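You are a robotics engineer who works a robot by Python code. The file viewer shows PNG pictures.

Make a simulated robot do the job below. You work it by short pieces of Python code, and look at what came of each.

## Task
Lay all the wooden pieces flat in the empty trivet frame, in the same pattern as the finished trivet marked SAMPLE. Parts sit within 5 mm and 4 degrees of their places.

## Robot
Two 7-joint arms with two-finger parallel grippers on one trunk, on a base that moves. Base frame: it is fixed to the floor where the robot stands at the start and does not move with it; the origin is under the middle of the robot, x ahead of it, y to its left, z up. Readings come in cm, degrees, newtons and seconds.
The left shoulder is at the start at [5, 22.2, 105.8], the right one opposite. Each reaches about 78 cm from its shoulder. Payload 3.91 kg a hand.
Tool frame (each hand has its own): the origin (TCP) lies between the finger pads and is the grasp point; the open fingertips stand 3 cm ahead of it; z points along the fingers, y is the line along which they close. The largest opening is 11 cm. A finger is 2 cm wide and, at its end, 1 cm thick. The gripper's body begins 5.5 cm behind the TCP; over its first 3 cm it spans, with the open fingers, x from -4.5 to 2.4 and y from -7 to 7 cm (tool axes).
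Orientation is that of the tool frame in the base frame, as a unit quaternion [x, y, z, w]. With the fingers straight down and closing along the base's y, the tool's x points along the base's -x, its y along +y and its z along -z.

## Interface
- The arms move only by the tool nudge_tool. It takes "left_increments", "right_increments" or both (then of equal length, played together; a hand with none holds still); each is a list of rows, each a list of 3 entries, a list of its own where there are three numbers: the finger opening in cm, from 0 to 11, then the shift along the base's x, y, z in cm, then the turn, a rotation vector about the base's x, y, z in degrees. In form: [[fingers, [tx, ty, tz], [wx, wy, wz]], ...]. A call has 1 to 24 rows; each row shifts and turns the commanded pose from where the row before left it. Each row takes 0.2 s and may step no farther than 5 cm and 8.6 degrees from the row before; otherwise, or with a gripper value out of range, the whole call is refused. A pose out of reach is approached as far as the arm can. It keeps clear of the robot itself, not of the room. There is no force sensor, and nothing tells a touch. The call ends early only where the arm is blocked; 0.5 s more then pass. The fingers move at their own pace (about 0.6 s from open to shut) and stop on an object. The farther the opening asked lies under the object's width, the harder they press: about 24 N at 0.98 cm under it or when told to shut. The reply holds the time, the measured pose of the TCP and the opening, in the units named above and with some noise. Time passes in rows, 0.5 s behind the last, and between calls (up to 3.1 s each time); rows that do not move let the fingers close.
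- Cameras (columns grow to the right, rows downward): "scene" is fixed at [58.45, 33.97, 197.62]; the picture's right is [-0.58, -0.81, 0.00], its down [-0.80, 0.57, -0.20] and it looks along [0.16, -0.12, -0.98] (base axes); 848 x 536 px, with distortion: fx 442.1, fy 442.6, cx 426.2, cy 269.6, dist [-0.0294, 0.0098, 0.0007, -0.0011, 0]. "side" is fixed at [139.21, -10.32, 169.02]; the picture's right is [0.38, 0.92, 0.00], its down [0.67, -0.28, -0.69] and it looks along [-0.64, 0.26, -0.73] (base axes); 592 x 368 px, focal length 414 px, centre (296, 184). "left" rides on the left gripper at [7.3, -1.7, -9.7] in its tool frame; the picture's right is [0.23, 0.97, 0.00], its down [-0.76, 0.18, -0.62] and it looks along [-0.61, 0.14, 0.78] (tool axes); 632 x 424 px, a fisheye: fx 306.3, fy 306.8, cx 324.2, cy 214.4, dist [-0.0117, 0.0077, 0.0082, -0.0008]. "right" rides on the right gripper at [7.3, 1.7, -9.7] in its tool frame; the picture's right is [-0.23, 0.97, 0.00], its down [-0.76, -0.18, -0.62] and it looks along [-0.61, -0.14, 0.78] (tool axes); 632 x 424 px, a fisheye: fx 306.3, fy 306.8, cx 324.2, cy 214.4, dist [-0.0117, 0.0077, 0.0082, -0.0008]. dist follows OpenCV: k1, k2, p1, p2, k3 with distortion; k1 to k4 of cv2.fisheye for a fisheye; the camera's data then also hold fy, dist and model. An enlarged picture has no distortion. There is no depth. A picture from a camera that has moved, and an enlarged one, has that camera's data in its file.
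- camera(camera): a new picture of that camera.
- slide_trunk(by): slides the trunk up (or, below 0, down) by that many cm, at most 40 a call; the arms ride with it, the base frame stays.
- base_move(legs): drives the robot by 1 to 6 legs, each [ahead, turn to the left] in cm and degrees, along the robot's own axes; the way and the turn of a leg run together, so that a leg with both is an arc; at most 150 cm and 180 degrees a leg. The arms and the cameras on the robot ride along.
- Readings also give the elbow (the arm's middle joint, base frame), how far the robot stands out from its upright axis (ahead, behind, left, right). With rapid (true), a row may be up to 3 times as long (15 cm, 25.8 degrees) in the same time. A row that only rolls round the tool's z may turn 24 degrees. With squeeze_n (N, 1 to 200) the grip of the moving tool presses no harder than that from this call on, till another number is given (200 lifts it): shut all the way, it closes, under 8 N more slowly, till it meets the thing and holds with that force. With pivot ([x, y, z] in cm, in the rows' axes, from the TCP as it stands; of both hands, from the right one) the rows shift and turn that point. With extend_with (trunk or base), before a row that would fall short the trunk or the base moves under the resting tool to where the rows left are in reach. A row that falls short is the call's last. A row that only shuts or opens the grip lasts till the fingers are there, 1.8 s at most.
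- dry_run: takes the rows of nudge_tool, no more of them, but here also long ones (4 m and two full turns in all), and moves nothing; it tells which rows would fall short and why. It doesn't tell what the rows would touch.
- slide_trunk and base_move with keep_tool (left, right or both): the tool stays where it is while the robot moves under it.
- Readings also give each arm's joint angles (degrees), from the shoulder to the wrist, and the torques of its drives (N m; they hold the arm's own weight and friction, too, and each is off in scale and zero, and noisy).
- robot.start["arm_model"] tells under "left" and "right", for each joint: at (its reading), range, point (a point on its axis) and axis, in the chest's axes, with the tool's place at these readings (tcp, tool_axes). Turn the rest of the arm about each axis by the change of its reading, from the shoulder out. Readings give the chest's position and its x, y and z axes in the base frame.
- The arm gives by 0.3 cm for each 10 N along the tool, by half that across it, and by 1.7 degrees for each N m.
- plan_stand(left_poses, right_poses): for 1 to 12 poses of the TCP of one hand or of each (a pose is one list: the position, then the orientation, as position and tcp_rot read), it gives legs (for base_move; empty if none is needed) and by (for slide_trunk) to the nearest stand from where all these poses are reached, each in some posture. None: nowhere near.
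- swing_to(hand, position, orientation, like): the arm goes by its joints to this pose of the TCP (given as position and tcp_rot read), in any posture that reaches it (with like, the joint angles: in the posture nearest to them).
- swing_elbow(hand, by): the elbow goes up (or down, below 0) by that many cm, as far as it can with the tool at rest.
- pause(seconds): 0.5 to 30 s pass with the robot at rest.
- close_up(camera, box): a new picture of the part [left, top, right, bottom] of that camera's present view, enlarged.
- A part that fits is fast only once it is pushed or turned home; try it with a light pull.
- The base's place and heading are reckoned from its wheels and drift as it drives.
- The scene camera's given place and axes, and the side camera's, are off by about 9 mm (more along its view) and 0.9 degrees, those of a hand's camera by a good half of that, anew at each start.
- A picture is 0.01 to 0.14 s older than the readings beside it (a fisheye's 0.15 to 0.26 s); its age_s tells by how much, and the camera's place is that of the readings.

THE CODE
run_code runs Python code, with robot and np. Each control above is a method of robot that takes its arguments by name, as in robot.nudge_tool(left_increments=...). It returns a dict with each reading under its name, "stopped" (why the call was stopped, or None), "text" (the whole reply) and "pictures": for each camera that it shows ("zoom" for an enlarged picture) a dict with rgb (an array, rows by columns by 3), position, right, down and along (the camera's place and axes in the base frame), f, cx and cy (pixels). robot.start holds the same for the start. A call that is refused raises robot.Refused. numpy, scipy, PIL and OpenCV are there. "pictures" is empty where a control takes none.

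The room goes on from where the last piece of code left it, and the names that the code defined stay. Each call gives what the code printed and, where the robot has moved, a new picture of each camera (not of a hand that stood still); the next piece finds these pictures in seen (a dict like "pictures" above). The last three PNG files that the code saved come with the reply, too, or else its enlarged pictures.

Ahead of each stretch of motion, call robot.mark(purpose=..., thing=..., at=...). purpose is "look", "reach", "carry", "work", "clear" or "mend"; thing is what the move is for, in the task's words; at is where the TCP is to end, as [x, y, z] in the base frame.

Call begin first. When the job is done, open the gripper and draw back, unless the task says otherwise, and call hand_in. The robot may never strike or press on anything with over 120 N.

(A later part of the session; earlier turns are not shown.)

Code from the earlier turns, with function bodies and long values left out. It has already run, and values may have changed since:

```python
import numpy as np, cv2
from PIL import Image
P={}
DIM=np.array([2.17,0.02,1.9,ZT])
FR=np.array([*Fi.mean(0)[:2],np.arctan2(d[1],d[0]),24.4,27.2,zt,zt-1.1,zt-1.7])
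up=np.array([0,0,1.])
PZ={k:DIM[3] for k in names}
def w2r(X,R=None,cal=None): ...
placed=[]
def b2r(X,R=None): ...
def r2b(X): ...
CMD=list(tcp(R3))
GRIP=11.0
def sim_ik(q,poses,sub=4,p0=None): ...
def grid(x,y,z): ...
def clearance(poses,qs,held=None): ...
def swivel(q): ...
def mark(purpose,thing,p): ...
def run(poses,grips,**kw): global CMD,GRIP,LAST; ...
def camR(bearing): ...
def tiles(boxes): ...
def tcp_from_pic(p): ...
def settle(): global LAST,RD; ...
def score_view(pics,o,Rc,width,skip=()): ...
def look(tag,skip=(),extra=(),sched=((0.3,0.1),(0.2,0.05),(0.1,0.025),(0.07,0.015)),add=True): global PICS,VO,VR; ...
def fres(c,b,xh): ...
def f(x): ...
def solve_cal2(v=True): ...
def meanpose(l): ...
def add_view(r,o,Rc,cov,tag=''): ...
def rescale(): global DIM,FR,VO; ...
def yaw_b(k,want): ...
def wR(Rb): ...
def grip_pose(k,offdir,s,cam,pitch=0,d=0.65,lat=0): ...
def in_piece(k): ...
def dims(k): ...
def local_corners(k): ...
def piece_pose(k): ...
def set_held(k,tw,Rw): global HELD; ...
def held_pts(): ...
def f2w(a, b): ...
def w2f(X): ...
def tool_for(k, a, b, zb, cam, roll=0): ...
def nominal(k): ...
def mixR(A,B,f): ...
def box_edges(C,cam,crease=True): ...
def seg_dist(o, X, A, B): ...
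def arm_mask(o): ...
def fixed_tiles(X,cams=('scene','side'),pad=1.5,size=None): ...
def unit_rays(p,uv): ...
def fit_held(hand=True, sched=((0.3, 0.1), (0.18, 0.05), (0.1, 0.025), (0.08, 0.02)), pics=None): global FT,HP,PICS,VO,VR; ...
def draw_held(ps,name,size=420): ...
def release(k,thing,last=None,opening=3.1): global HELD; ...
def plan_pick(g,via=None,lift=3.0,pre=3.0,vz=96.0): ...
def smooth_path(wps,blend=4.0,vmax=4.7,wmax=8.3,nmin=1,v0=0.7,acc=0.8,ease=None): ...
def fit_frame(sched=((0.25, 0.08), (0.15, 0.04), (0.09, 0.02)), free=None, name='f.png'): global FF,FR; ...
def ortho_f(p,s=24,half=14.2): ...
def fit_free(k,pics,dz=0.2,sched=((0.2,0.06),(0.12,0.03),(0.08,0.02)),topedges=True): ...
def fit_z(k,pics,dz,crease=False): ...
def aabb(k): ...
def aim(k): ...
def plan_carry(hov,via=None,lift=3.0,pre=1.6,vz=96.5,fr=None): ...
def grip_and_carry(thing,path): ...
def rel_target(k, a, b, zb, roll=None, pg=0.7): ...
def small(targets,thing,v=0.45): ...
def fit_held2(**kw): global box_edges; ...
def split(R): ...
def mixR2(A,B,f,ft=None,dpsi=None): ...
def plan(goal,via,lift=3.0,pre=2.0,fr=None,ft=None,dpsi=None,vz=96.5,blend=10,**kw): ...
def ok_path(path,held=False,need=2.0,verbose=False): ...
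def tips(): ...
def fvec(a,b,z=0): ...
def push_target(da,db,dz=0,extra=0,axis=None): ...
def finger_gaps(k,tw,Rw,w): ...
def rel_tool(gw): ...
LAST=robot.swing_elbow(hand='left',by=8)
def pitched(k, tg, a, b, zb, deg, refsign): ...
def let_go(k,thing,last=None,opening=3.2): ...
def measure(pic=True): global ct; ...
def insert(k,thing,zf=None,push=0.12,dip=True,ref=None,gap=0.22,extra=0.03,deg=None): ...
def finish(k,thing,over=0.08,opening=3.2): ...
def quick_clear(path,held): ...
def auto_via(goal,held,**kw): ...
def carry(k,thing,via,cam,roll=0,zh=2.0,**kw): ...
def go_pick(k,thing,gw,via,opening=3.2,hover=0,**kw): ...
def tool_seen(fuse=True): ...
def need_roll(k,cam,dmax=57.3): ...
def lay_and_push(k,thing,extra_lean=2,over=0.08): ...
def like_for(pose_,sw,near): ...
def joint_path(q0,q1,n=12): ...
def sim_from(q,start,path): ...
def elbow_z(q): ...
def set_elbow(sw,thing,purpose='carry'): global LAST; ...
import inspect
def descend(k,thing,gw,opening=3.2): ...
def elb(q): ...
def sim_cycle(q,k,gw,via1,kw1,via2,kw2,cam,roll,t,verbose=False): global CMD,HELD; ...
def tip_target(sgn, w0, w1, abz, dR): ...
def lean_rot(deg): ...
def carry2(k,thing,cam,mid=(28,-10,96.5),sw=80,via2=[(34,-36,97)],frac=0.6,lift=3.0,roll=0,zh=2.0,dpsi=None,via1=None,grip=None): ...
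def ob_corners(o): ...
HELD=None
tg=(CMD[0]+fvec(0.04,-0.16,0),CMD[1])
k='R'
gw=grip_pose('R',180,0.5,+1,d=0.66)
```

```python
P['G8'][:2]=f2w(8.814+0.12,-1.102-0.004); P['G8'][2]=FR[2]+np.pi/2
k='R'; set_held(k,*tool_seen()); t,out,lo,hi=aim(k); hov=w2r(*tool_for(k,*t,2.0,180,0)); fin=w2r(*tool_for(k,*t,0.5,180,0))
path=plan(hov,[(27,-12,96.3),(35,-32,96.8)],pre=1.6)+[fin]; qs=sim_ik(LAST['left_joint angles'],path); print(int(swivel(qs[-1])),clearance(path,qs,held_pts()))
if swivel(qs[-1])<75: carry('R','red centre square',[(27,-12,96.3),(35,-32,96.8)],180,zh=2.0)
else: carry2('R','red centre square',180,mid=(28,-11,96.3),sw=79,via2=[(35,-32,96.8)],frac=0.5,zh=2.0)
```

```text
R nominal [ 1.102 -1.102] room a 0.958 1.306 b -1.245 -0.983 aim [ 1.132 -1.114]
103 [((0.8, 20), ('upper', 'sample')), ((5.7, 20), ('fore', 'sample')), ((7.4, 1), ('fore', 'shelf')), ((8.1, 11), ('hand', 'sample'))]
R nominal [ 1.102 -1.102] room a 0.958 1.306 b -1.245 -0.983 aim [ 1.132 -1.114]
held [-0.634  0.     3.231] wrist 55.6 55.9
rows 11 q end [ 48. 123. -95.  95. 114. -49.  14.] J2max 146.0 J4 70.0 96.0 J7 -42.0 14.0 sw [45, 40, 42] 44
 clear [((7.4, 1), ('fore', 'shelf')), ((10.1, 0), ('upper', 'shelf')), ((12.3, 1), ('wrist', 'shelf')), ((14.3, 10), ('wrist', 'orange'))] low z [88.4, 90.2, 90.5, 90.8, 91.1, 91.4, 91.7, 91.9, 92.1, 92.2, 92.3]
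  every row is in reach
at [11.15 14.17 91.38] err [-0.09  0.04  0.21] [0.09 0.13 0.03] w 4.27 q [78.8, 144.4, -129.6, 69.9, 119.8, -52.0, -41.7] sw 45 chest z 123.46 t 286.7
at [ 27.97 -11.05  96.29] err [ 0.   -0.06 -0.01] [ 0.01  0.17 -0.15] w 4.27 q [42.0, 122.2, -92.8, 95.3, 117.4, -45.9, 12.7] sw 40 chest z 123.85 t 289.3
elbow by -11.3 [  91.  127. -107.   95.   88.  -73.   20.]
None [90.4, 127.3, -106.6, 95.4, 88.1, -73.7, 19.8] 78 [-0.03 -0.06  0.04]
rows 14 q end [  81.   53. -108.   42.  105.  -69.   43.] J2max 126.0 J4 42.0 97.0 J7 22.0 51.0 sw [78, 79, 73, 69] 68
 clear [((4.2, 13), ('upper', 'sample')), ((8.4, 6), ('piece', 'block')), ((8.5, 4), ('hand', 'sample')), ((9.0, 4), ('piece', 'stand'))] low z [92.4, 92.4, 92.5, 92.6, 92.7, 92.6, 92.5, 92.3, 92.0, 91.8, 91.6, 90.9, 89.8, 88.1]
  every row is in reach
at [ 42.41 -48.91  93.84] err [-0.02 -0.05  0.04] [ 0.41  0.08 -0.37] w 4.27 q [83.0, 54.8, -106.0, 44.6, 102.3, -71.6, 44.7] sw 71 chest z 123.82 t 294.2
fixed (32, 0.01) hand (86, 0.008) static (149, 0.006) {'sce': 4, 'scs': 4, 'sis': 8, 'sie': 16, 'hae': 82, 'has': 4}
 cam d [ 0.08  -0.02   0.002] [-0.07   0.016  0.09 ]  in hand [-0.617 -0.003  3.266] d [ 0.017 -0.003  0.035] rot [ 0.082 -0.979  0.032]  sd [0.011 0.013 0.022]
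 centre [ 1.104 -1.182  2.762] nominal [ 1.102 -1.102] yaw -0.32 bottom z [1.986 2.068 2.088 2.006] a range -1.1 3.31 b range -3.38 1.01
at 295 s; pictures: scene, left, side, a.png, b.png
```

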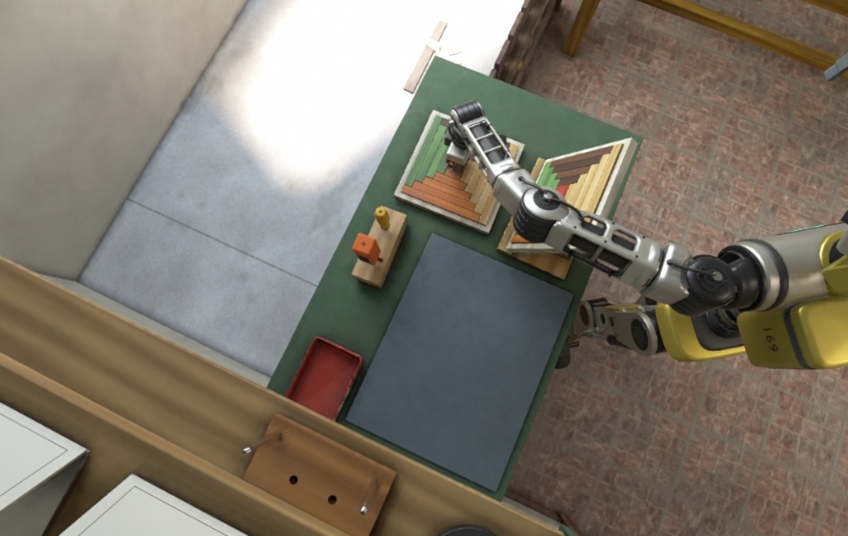

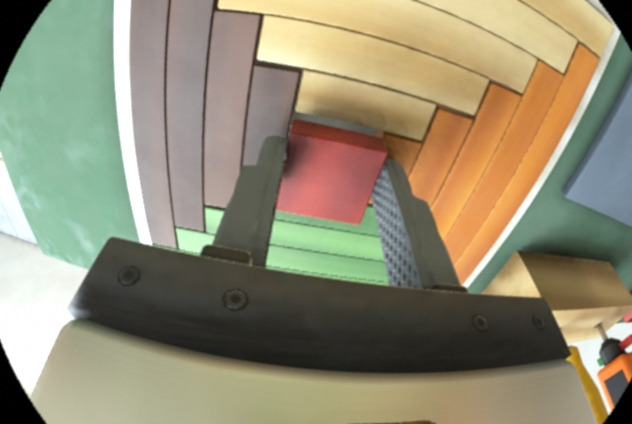

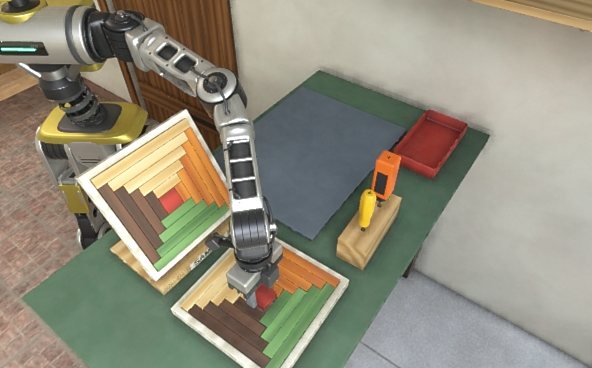

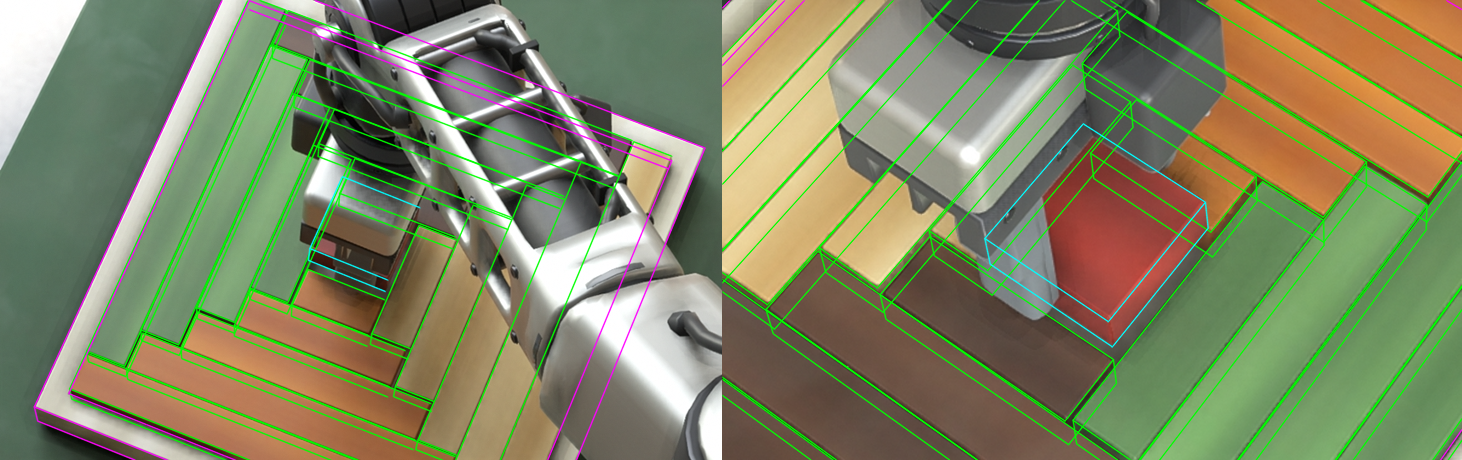

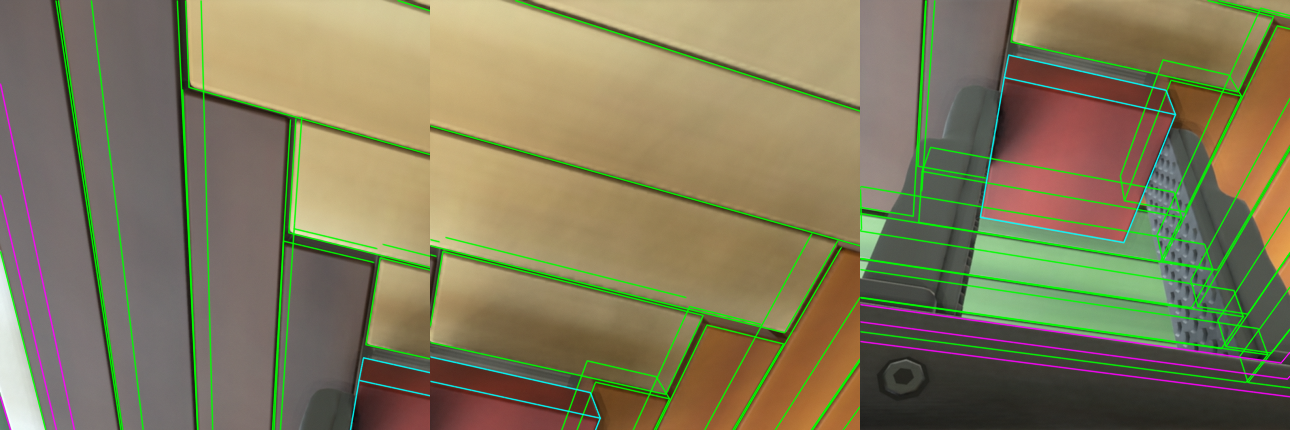

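```python
t,out,lo,hi=aim('R')
small([rel_target('R',t[0],t[1]+0.01,1.65,pg=0.7)],'red centre square',0.3); measure()
```

```text
R nominal [ 1.102 -1.102] room a 0.958 1.306 b -1.245 -0.983 aim [ 1.132 -1.114]
at [ 42.69 -48.7   93.52] err [0.09 0.17 0.09] [ 0.13 -0.27  0.  ] w 4.27 q [82.1, 54.2, -105.5, 42.5, 103.4, -71.9, 43.7] sw 70 chest z 123.82 t 295.4
fixed (29, 0.009) hand (90, 0.007) static (140, 0.006) {'sce': 3, 'scs': 3, 'sis': 7, 'sie': 16, 'hae': 86, 'has': 4}
 cam d [ 0.01  -0.127  0.003] [-0.068  0.192 -0.001]  in hand [-0.608 -0.017  3.243] d [ 0.009 -0.014 -0.024] rot [ 0.042 -1.044  0.027]  sd [0.011 0.012 0.022]
 centre [ 1.193 -1.088  2.438] nominal [ 1.102 -1.102] yaw 0.29 bottom z [1.699 1.729 1.727 1.697] a range -1.0 3.39 b range -3.28 1.1
at 296 s; pictures: scene, left, side, a.png, b.png
```

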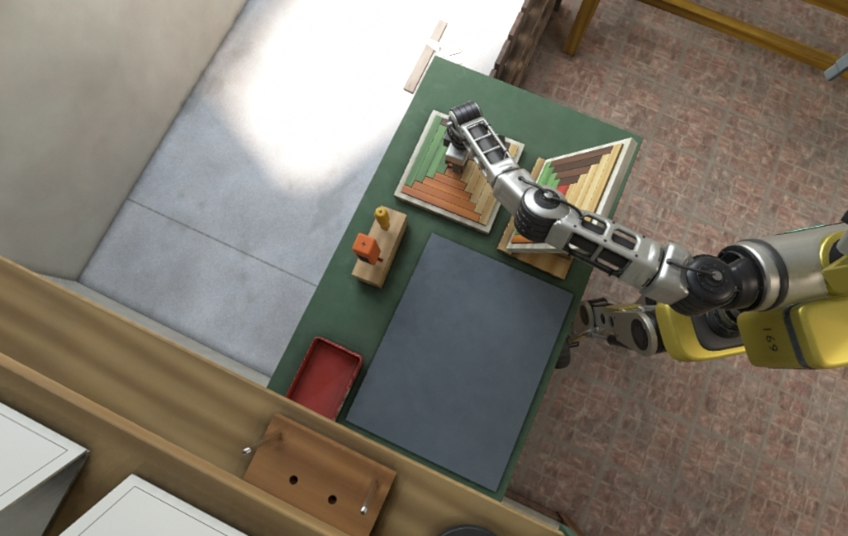

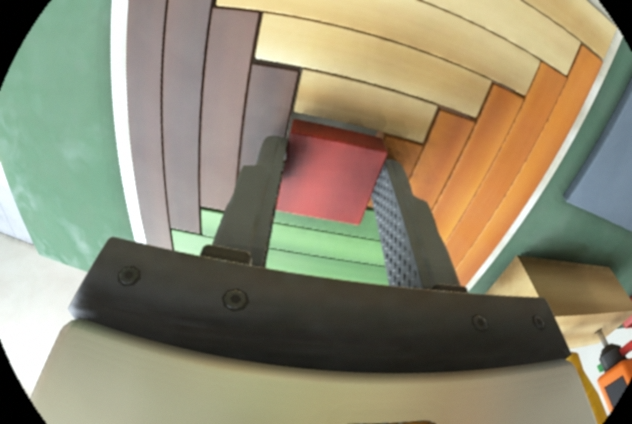

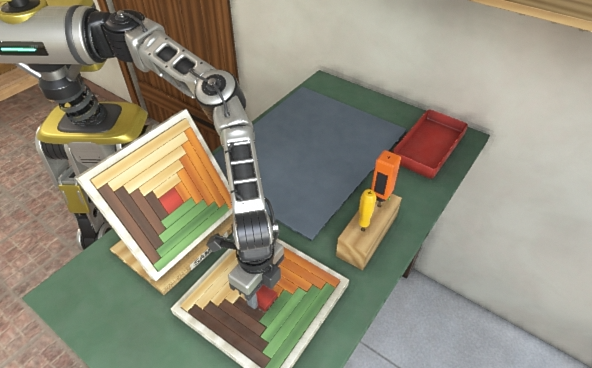

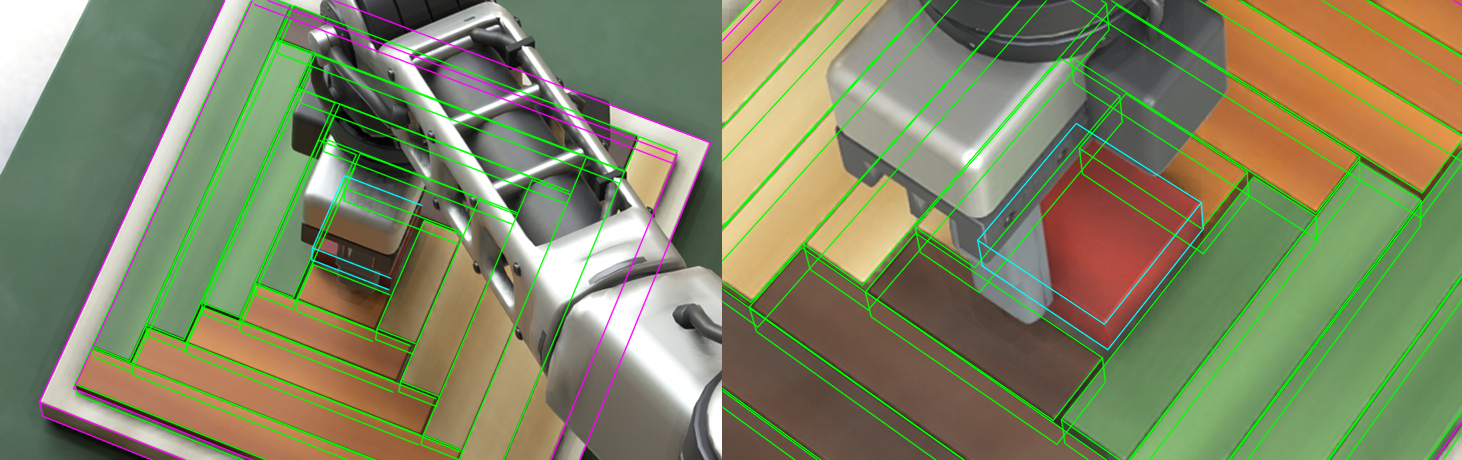

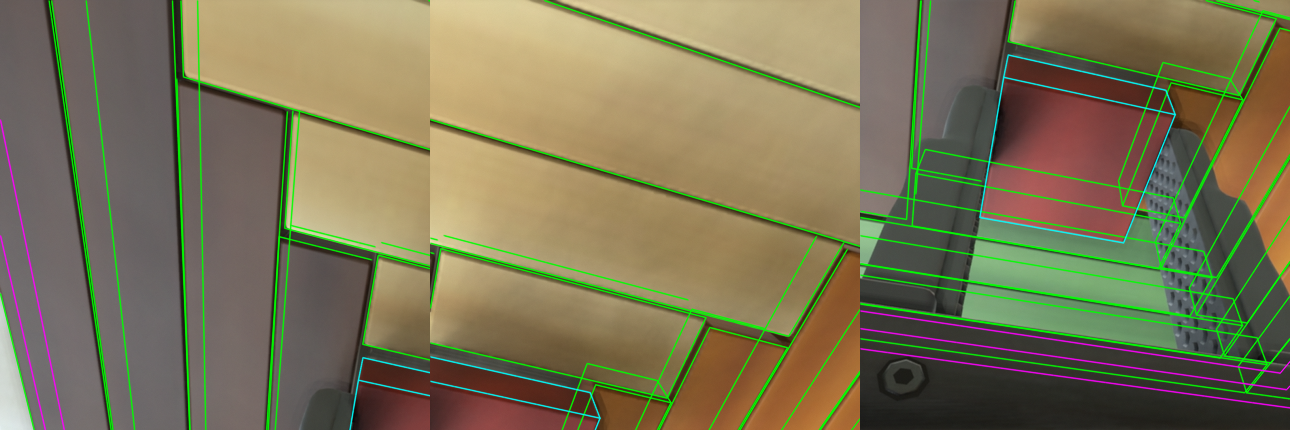

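```python
zf=1.62-(HELD['c'][2]+DIM[2]/2-3); print(zf)
small([(CMD[0]-(1.71-zf)*up,CMD[1])],'red centre square',0.28); measure()
```

```text
0.6525306604986589
at [ 42.54 -48.59  92.44] err [-0.09  0.19  0.08] [ 0.13 -0.27  0.  ] w 4.27 q [80.5, 53.6, -105.1, 41.6, 103.7, -70.8, 43.1] sw 70 chest z 123.82 t 297.0
fixed (5, 0.036) hand (34, 0.007) static (127, 0.007) {'sce': 1, 'sie': 2, 'sis': 2, 'hae': 30, 'has': 4}
 cam d [ 0.063 -0.067 -0.007] [-0.216 -0.081  0.032]  in hand [-0.571 -0.022  3.174] d [ 0.037 -0.005 -0.069] rot [ 0.065 -0.183  0.012]  sd [0.034 0.027 0.062]
 centre [ 1.124 -1.002  1.429] nominal [ 1.102 -1.102] yaw 0.34 bottom z [0.728 0.704 0.679 0.704] a range -1.07 3.32 b range -3.2 1.2
at 298 s; pictures: scene, left, side, a.png, b.png
```

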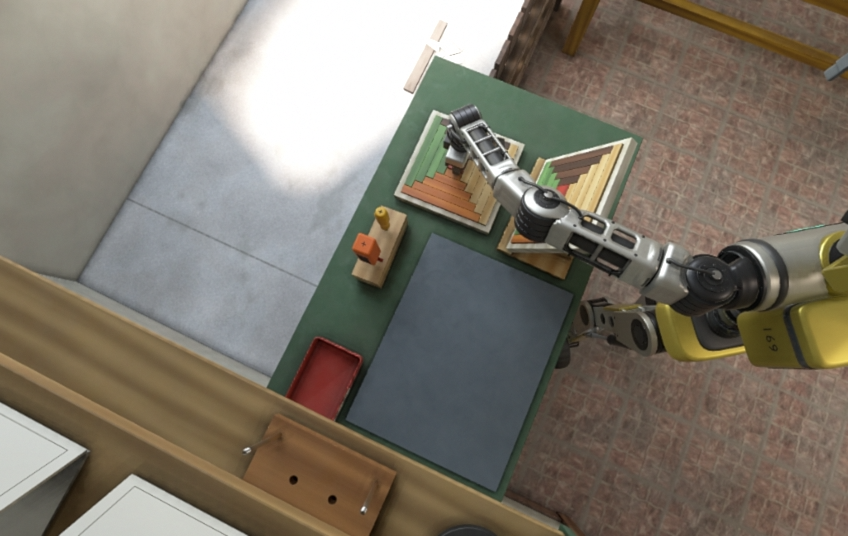

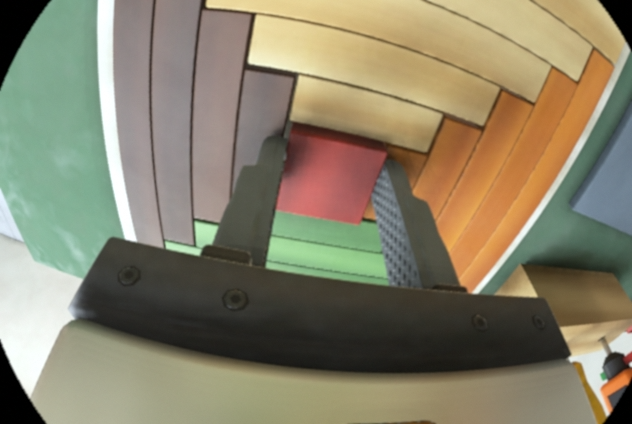

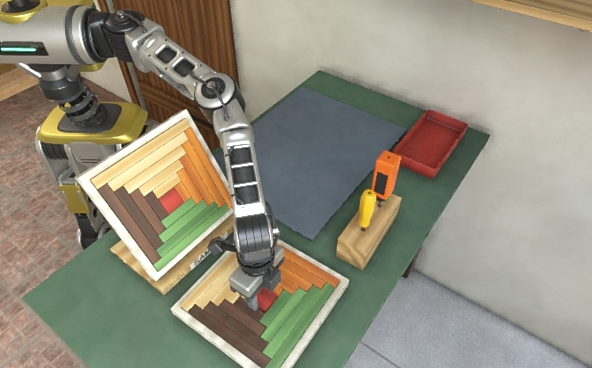

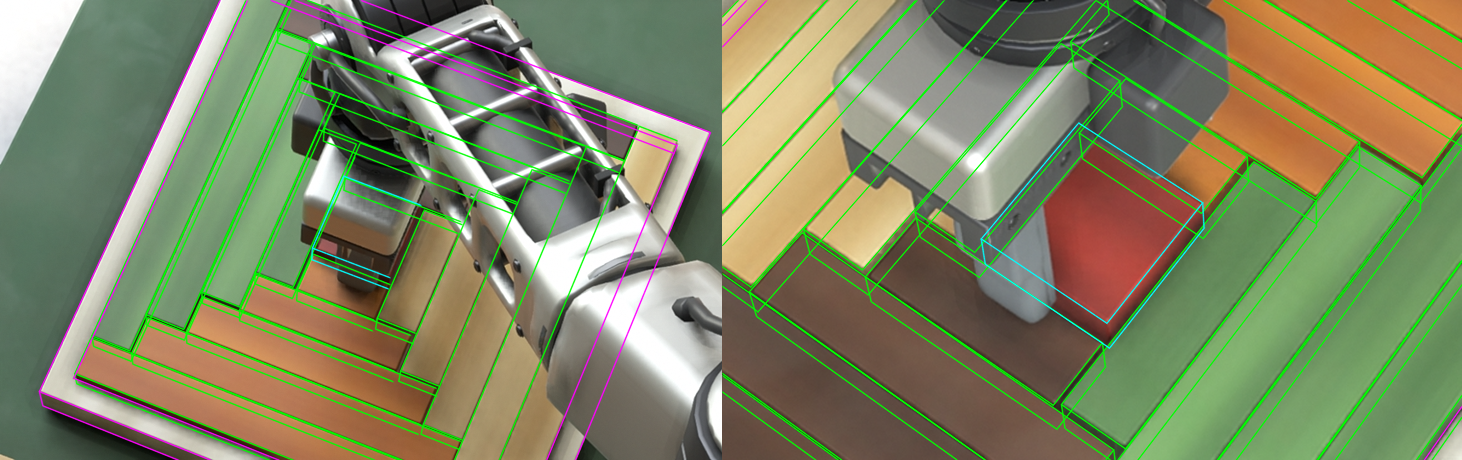

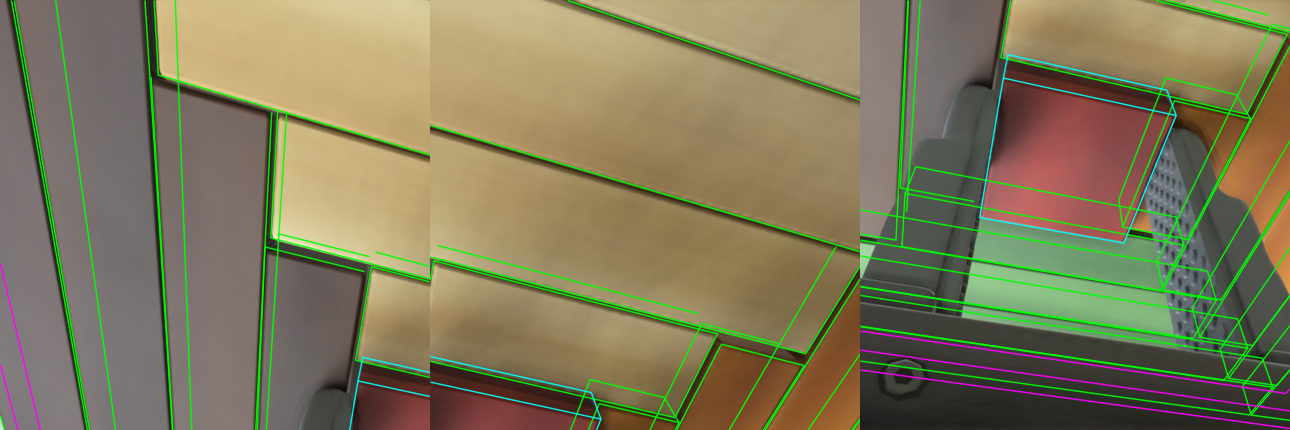

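```python
let_go('R','red centre square',opening=5.6); settle()
ims=[]
for p in fixed_tiles(np.array([np.r_[f2w(a,b),FR[6]+1.45] for a in (-3,5) for b in (-5,3)]),pad=0.3):
    ims.append(np.array(Image.fromarray(p['rgb']).resize((int(p['rgb'].shape[1]*520/p['rgb'].shape[0]),520))))
Image.fromarray(np.hstack(ims)).save('a.png')
z=robot.close_up(camera='left',box=[230,80,440,260])['pictures']['zoom']; Image.fromarray(z['rgb']).save('b.png')
```

```text
R nominal [ 1.102 -1.102] room a 0.958 1.306 b -1.245 -0.983 aim [ 1.132 -1.114]
at [ 42.58 -48.62  92.51] err [-0.04  0.18  0.15] [0.33 0.26 0.  ] w 5.56 q [80.4, 53.0, -105.1, 40.6, 103.7, -71.4, 42.9] sw 70 chest z 123.82 t 298.1
at 299 s; pictures: scene, left, side, a.png, b.png
```

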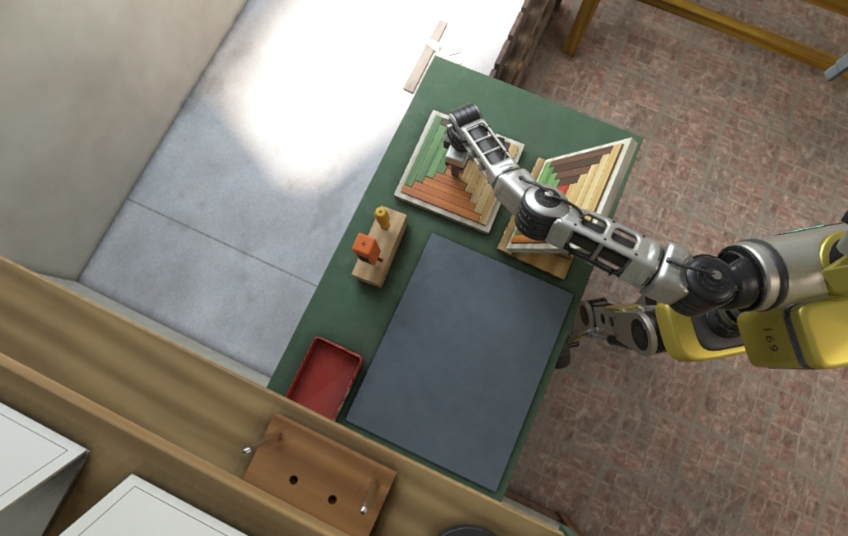

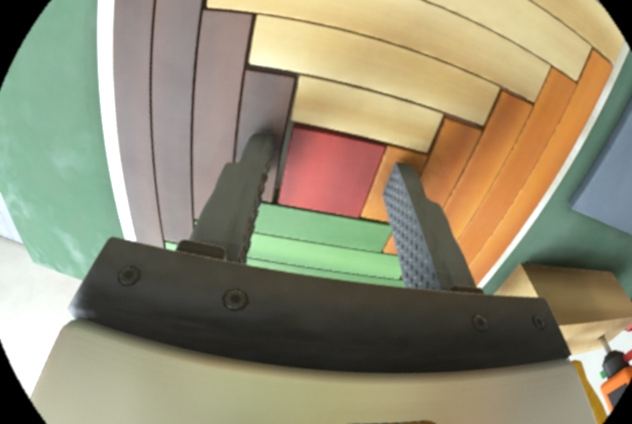

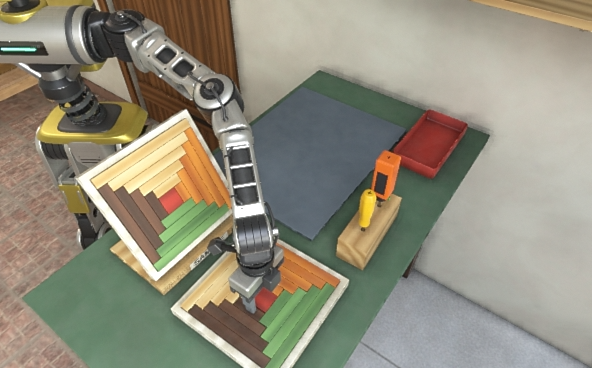

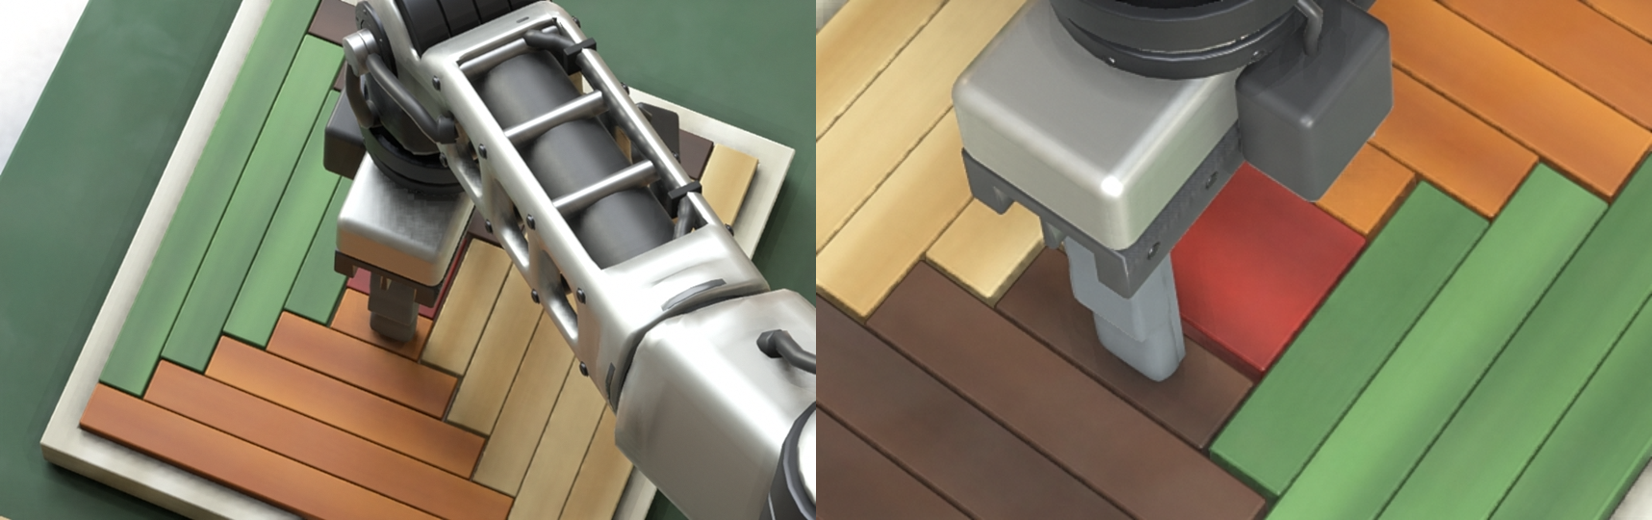

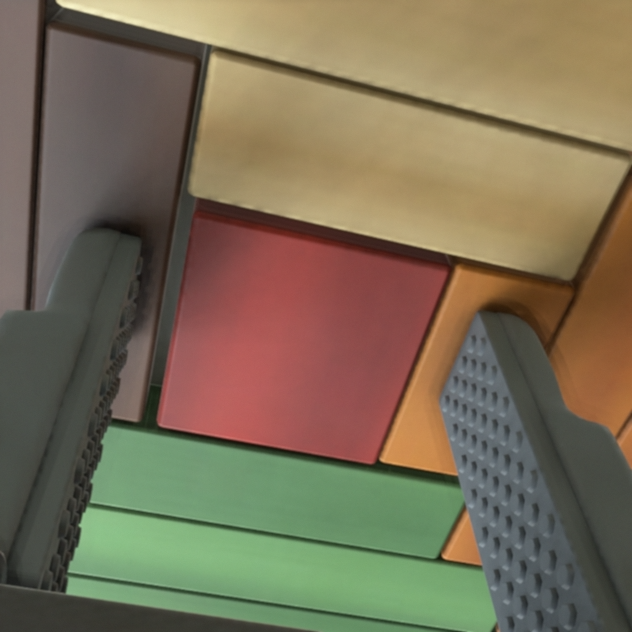

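```python
p0,R0=CMD; pe=b2r([31,-13,103])
path=smooth_path([tuple(CMD),(p0+3.5*up,R0),(b2r([35,-32,100]),R0),(pe,R0)],blend=[1.5,10])
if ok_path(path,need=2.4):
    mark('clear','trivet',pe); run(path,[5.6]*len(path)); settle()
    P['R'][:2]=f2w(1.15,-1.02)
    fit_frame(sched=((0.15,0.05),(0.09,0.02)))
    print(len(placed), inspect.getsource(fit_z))
```

```text
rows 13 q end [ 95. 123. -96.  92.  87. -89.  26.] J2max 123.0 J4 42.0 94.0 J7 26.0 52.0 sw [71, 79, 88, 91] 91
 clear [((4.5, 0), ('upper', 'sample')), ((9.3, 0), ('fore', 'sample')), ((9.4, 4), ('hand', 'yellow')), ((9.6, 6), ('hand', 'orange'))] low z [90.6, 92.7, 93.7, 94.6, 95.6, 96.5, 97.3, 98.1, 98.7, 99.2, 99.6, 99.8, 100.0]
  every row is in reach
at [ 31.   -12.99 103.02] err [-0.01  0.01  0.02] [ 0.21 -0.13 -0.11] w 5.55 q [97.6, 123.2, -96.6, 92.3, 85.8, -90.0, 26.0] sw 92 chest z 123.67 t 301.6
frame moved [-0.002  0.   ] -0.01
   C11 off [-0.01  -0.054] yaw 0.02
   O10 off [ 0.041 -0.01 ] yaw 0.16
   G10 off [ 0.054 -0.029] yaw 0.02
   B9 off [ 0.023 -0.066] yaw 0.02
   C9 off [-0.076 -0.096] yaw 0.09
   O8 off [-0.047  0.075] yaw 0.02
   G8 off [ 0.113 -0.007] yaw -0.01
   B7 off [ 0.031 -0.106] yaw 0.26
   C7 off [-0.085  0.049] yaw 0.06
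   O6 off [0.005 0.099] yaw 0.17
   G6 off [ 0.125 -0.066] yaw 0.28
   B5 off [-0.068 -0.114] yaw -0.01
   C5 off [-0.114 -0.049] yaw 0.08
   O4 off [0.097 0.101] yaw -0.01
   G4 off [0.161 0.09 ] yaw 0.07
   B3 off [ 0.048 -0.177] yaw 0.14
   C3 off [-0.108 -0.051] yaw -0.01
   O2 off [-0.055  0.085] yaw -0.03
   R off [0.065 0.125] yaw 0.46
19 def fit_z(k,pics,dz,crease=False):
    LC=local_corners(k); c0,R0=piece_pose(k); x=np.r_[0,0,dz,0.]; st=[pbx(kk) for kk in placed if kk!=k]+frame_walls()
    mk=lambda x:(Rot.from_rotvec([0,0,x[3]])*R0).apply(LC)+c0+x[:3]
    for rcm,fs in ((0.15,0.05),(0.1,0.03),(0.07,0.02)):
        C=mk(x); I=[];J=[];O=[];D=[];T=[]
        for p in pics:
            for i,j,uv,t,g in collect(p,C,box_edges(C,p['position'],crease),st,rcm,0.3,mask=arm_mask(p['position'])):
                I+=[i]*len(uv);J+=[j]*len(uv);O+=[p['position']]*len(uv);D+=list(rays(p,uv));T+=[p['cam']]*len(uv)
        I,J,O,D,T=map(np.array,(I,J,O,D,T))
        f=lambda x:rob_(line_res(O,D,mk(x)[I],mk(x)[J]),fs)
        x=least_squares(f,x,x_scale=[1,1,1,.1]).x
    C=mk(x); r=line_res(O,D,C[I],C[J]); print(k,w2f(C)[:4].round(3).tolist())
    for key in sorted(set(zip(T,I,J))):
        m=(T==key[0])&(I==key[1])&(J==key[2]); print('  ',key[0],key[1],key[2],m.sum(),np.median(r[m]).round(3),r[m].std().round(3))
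at 302 s; pictures: scene, left, side, f.png
```

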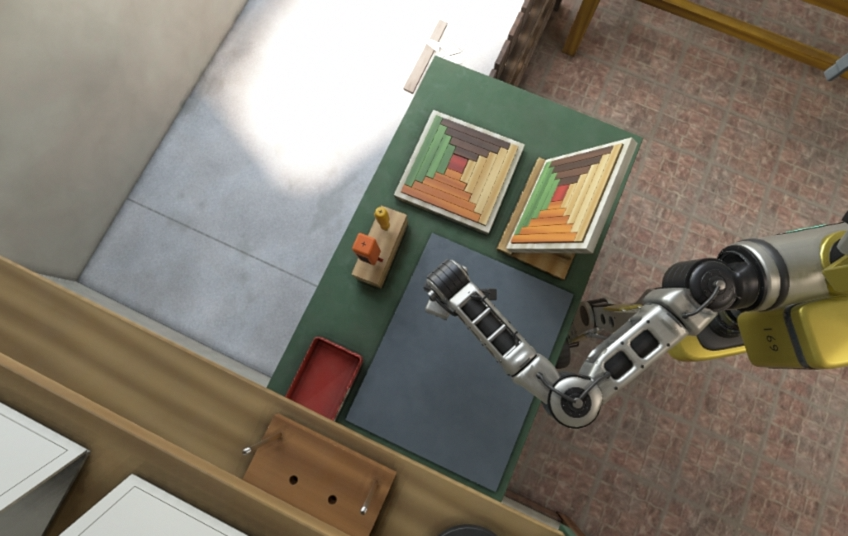

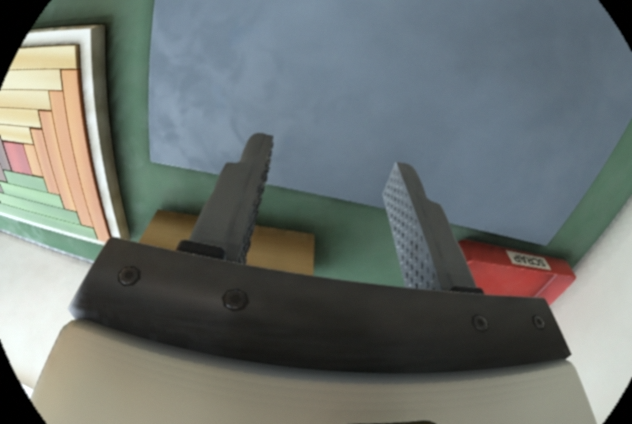

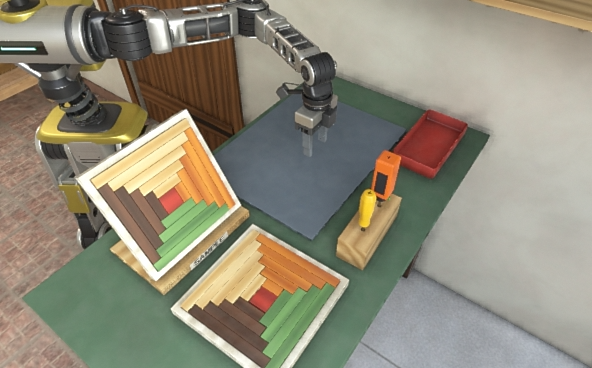

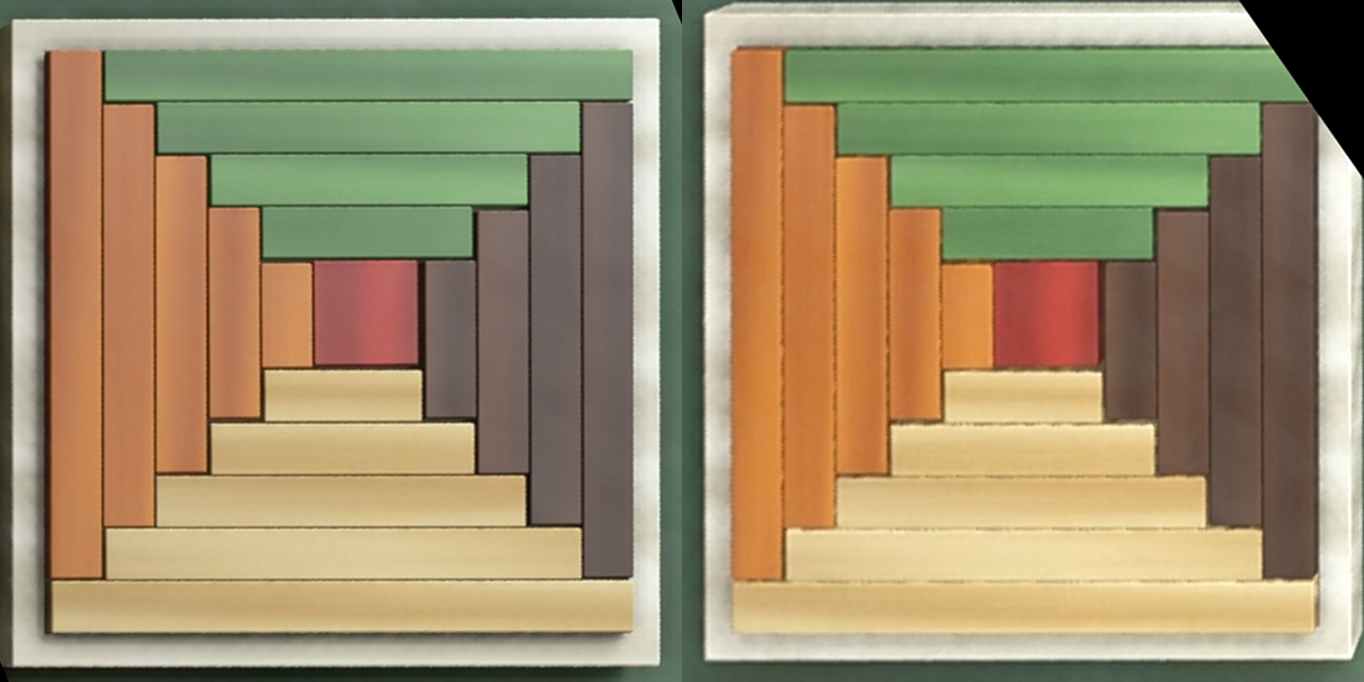

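```python
z=robot.close_up(camera='side',box=[60,95,365,368])['pictures']['zoom']; Image.fromarray(z['rgb']).save('a.png')
st=robot.start['pictures']; ims=[]
for cam,box in (('scene',(260,90,660,510)),('side',(60,60,500,368))):
    now=robot.camera(camera=cam)['pictures'][cam]['rgb']; a=st[cam]['rgb']; l,t_,r,b=box
    row=np.hstack([a[t_:b,l:r],now[t_:b,l:r]]); ims.append(np.array(Image.fromarray(row).resize((1400,int(row.shape[0]*1400/row.shape[1])))))
Image.fromarray(np.vstack(ims)).save('b.png')
```

```text
at 302 s; pictures: a.png, b.png
```

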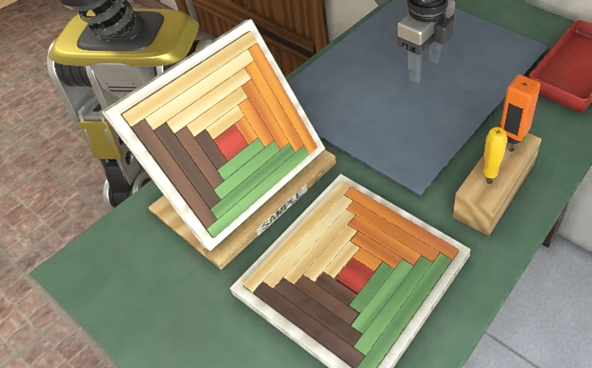

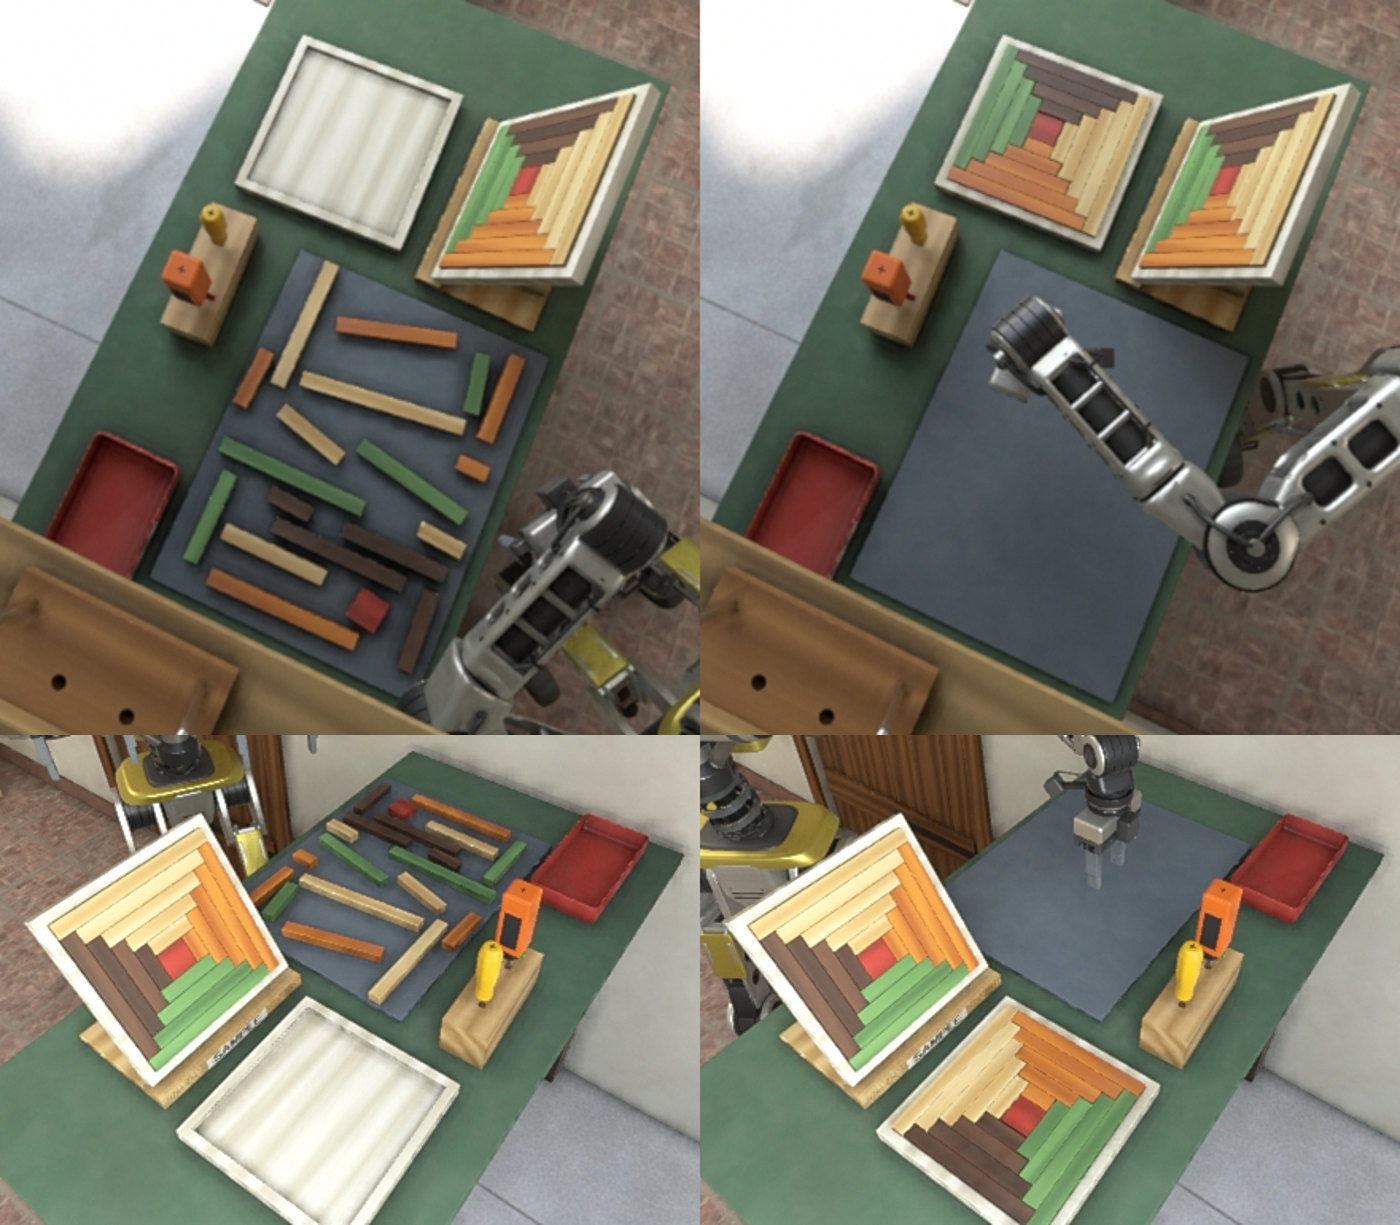

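Request:
hand_in()

```text
Handed in.
```

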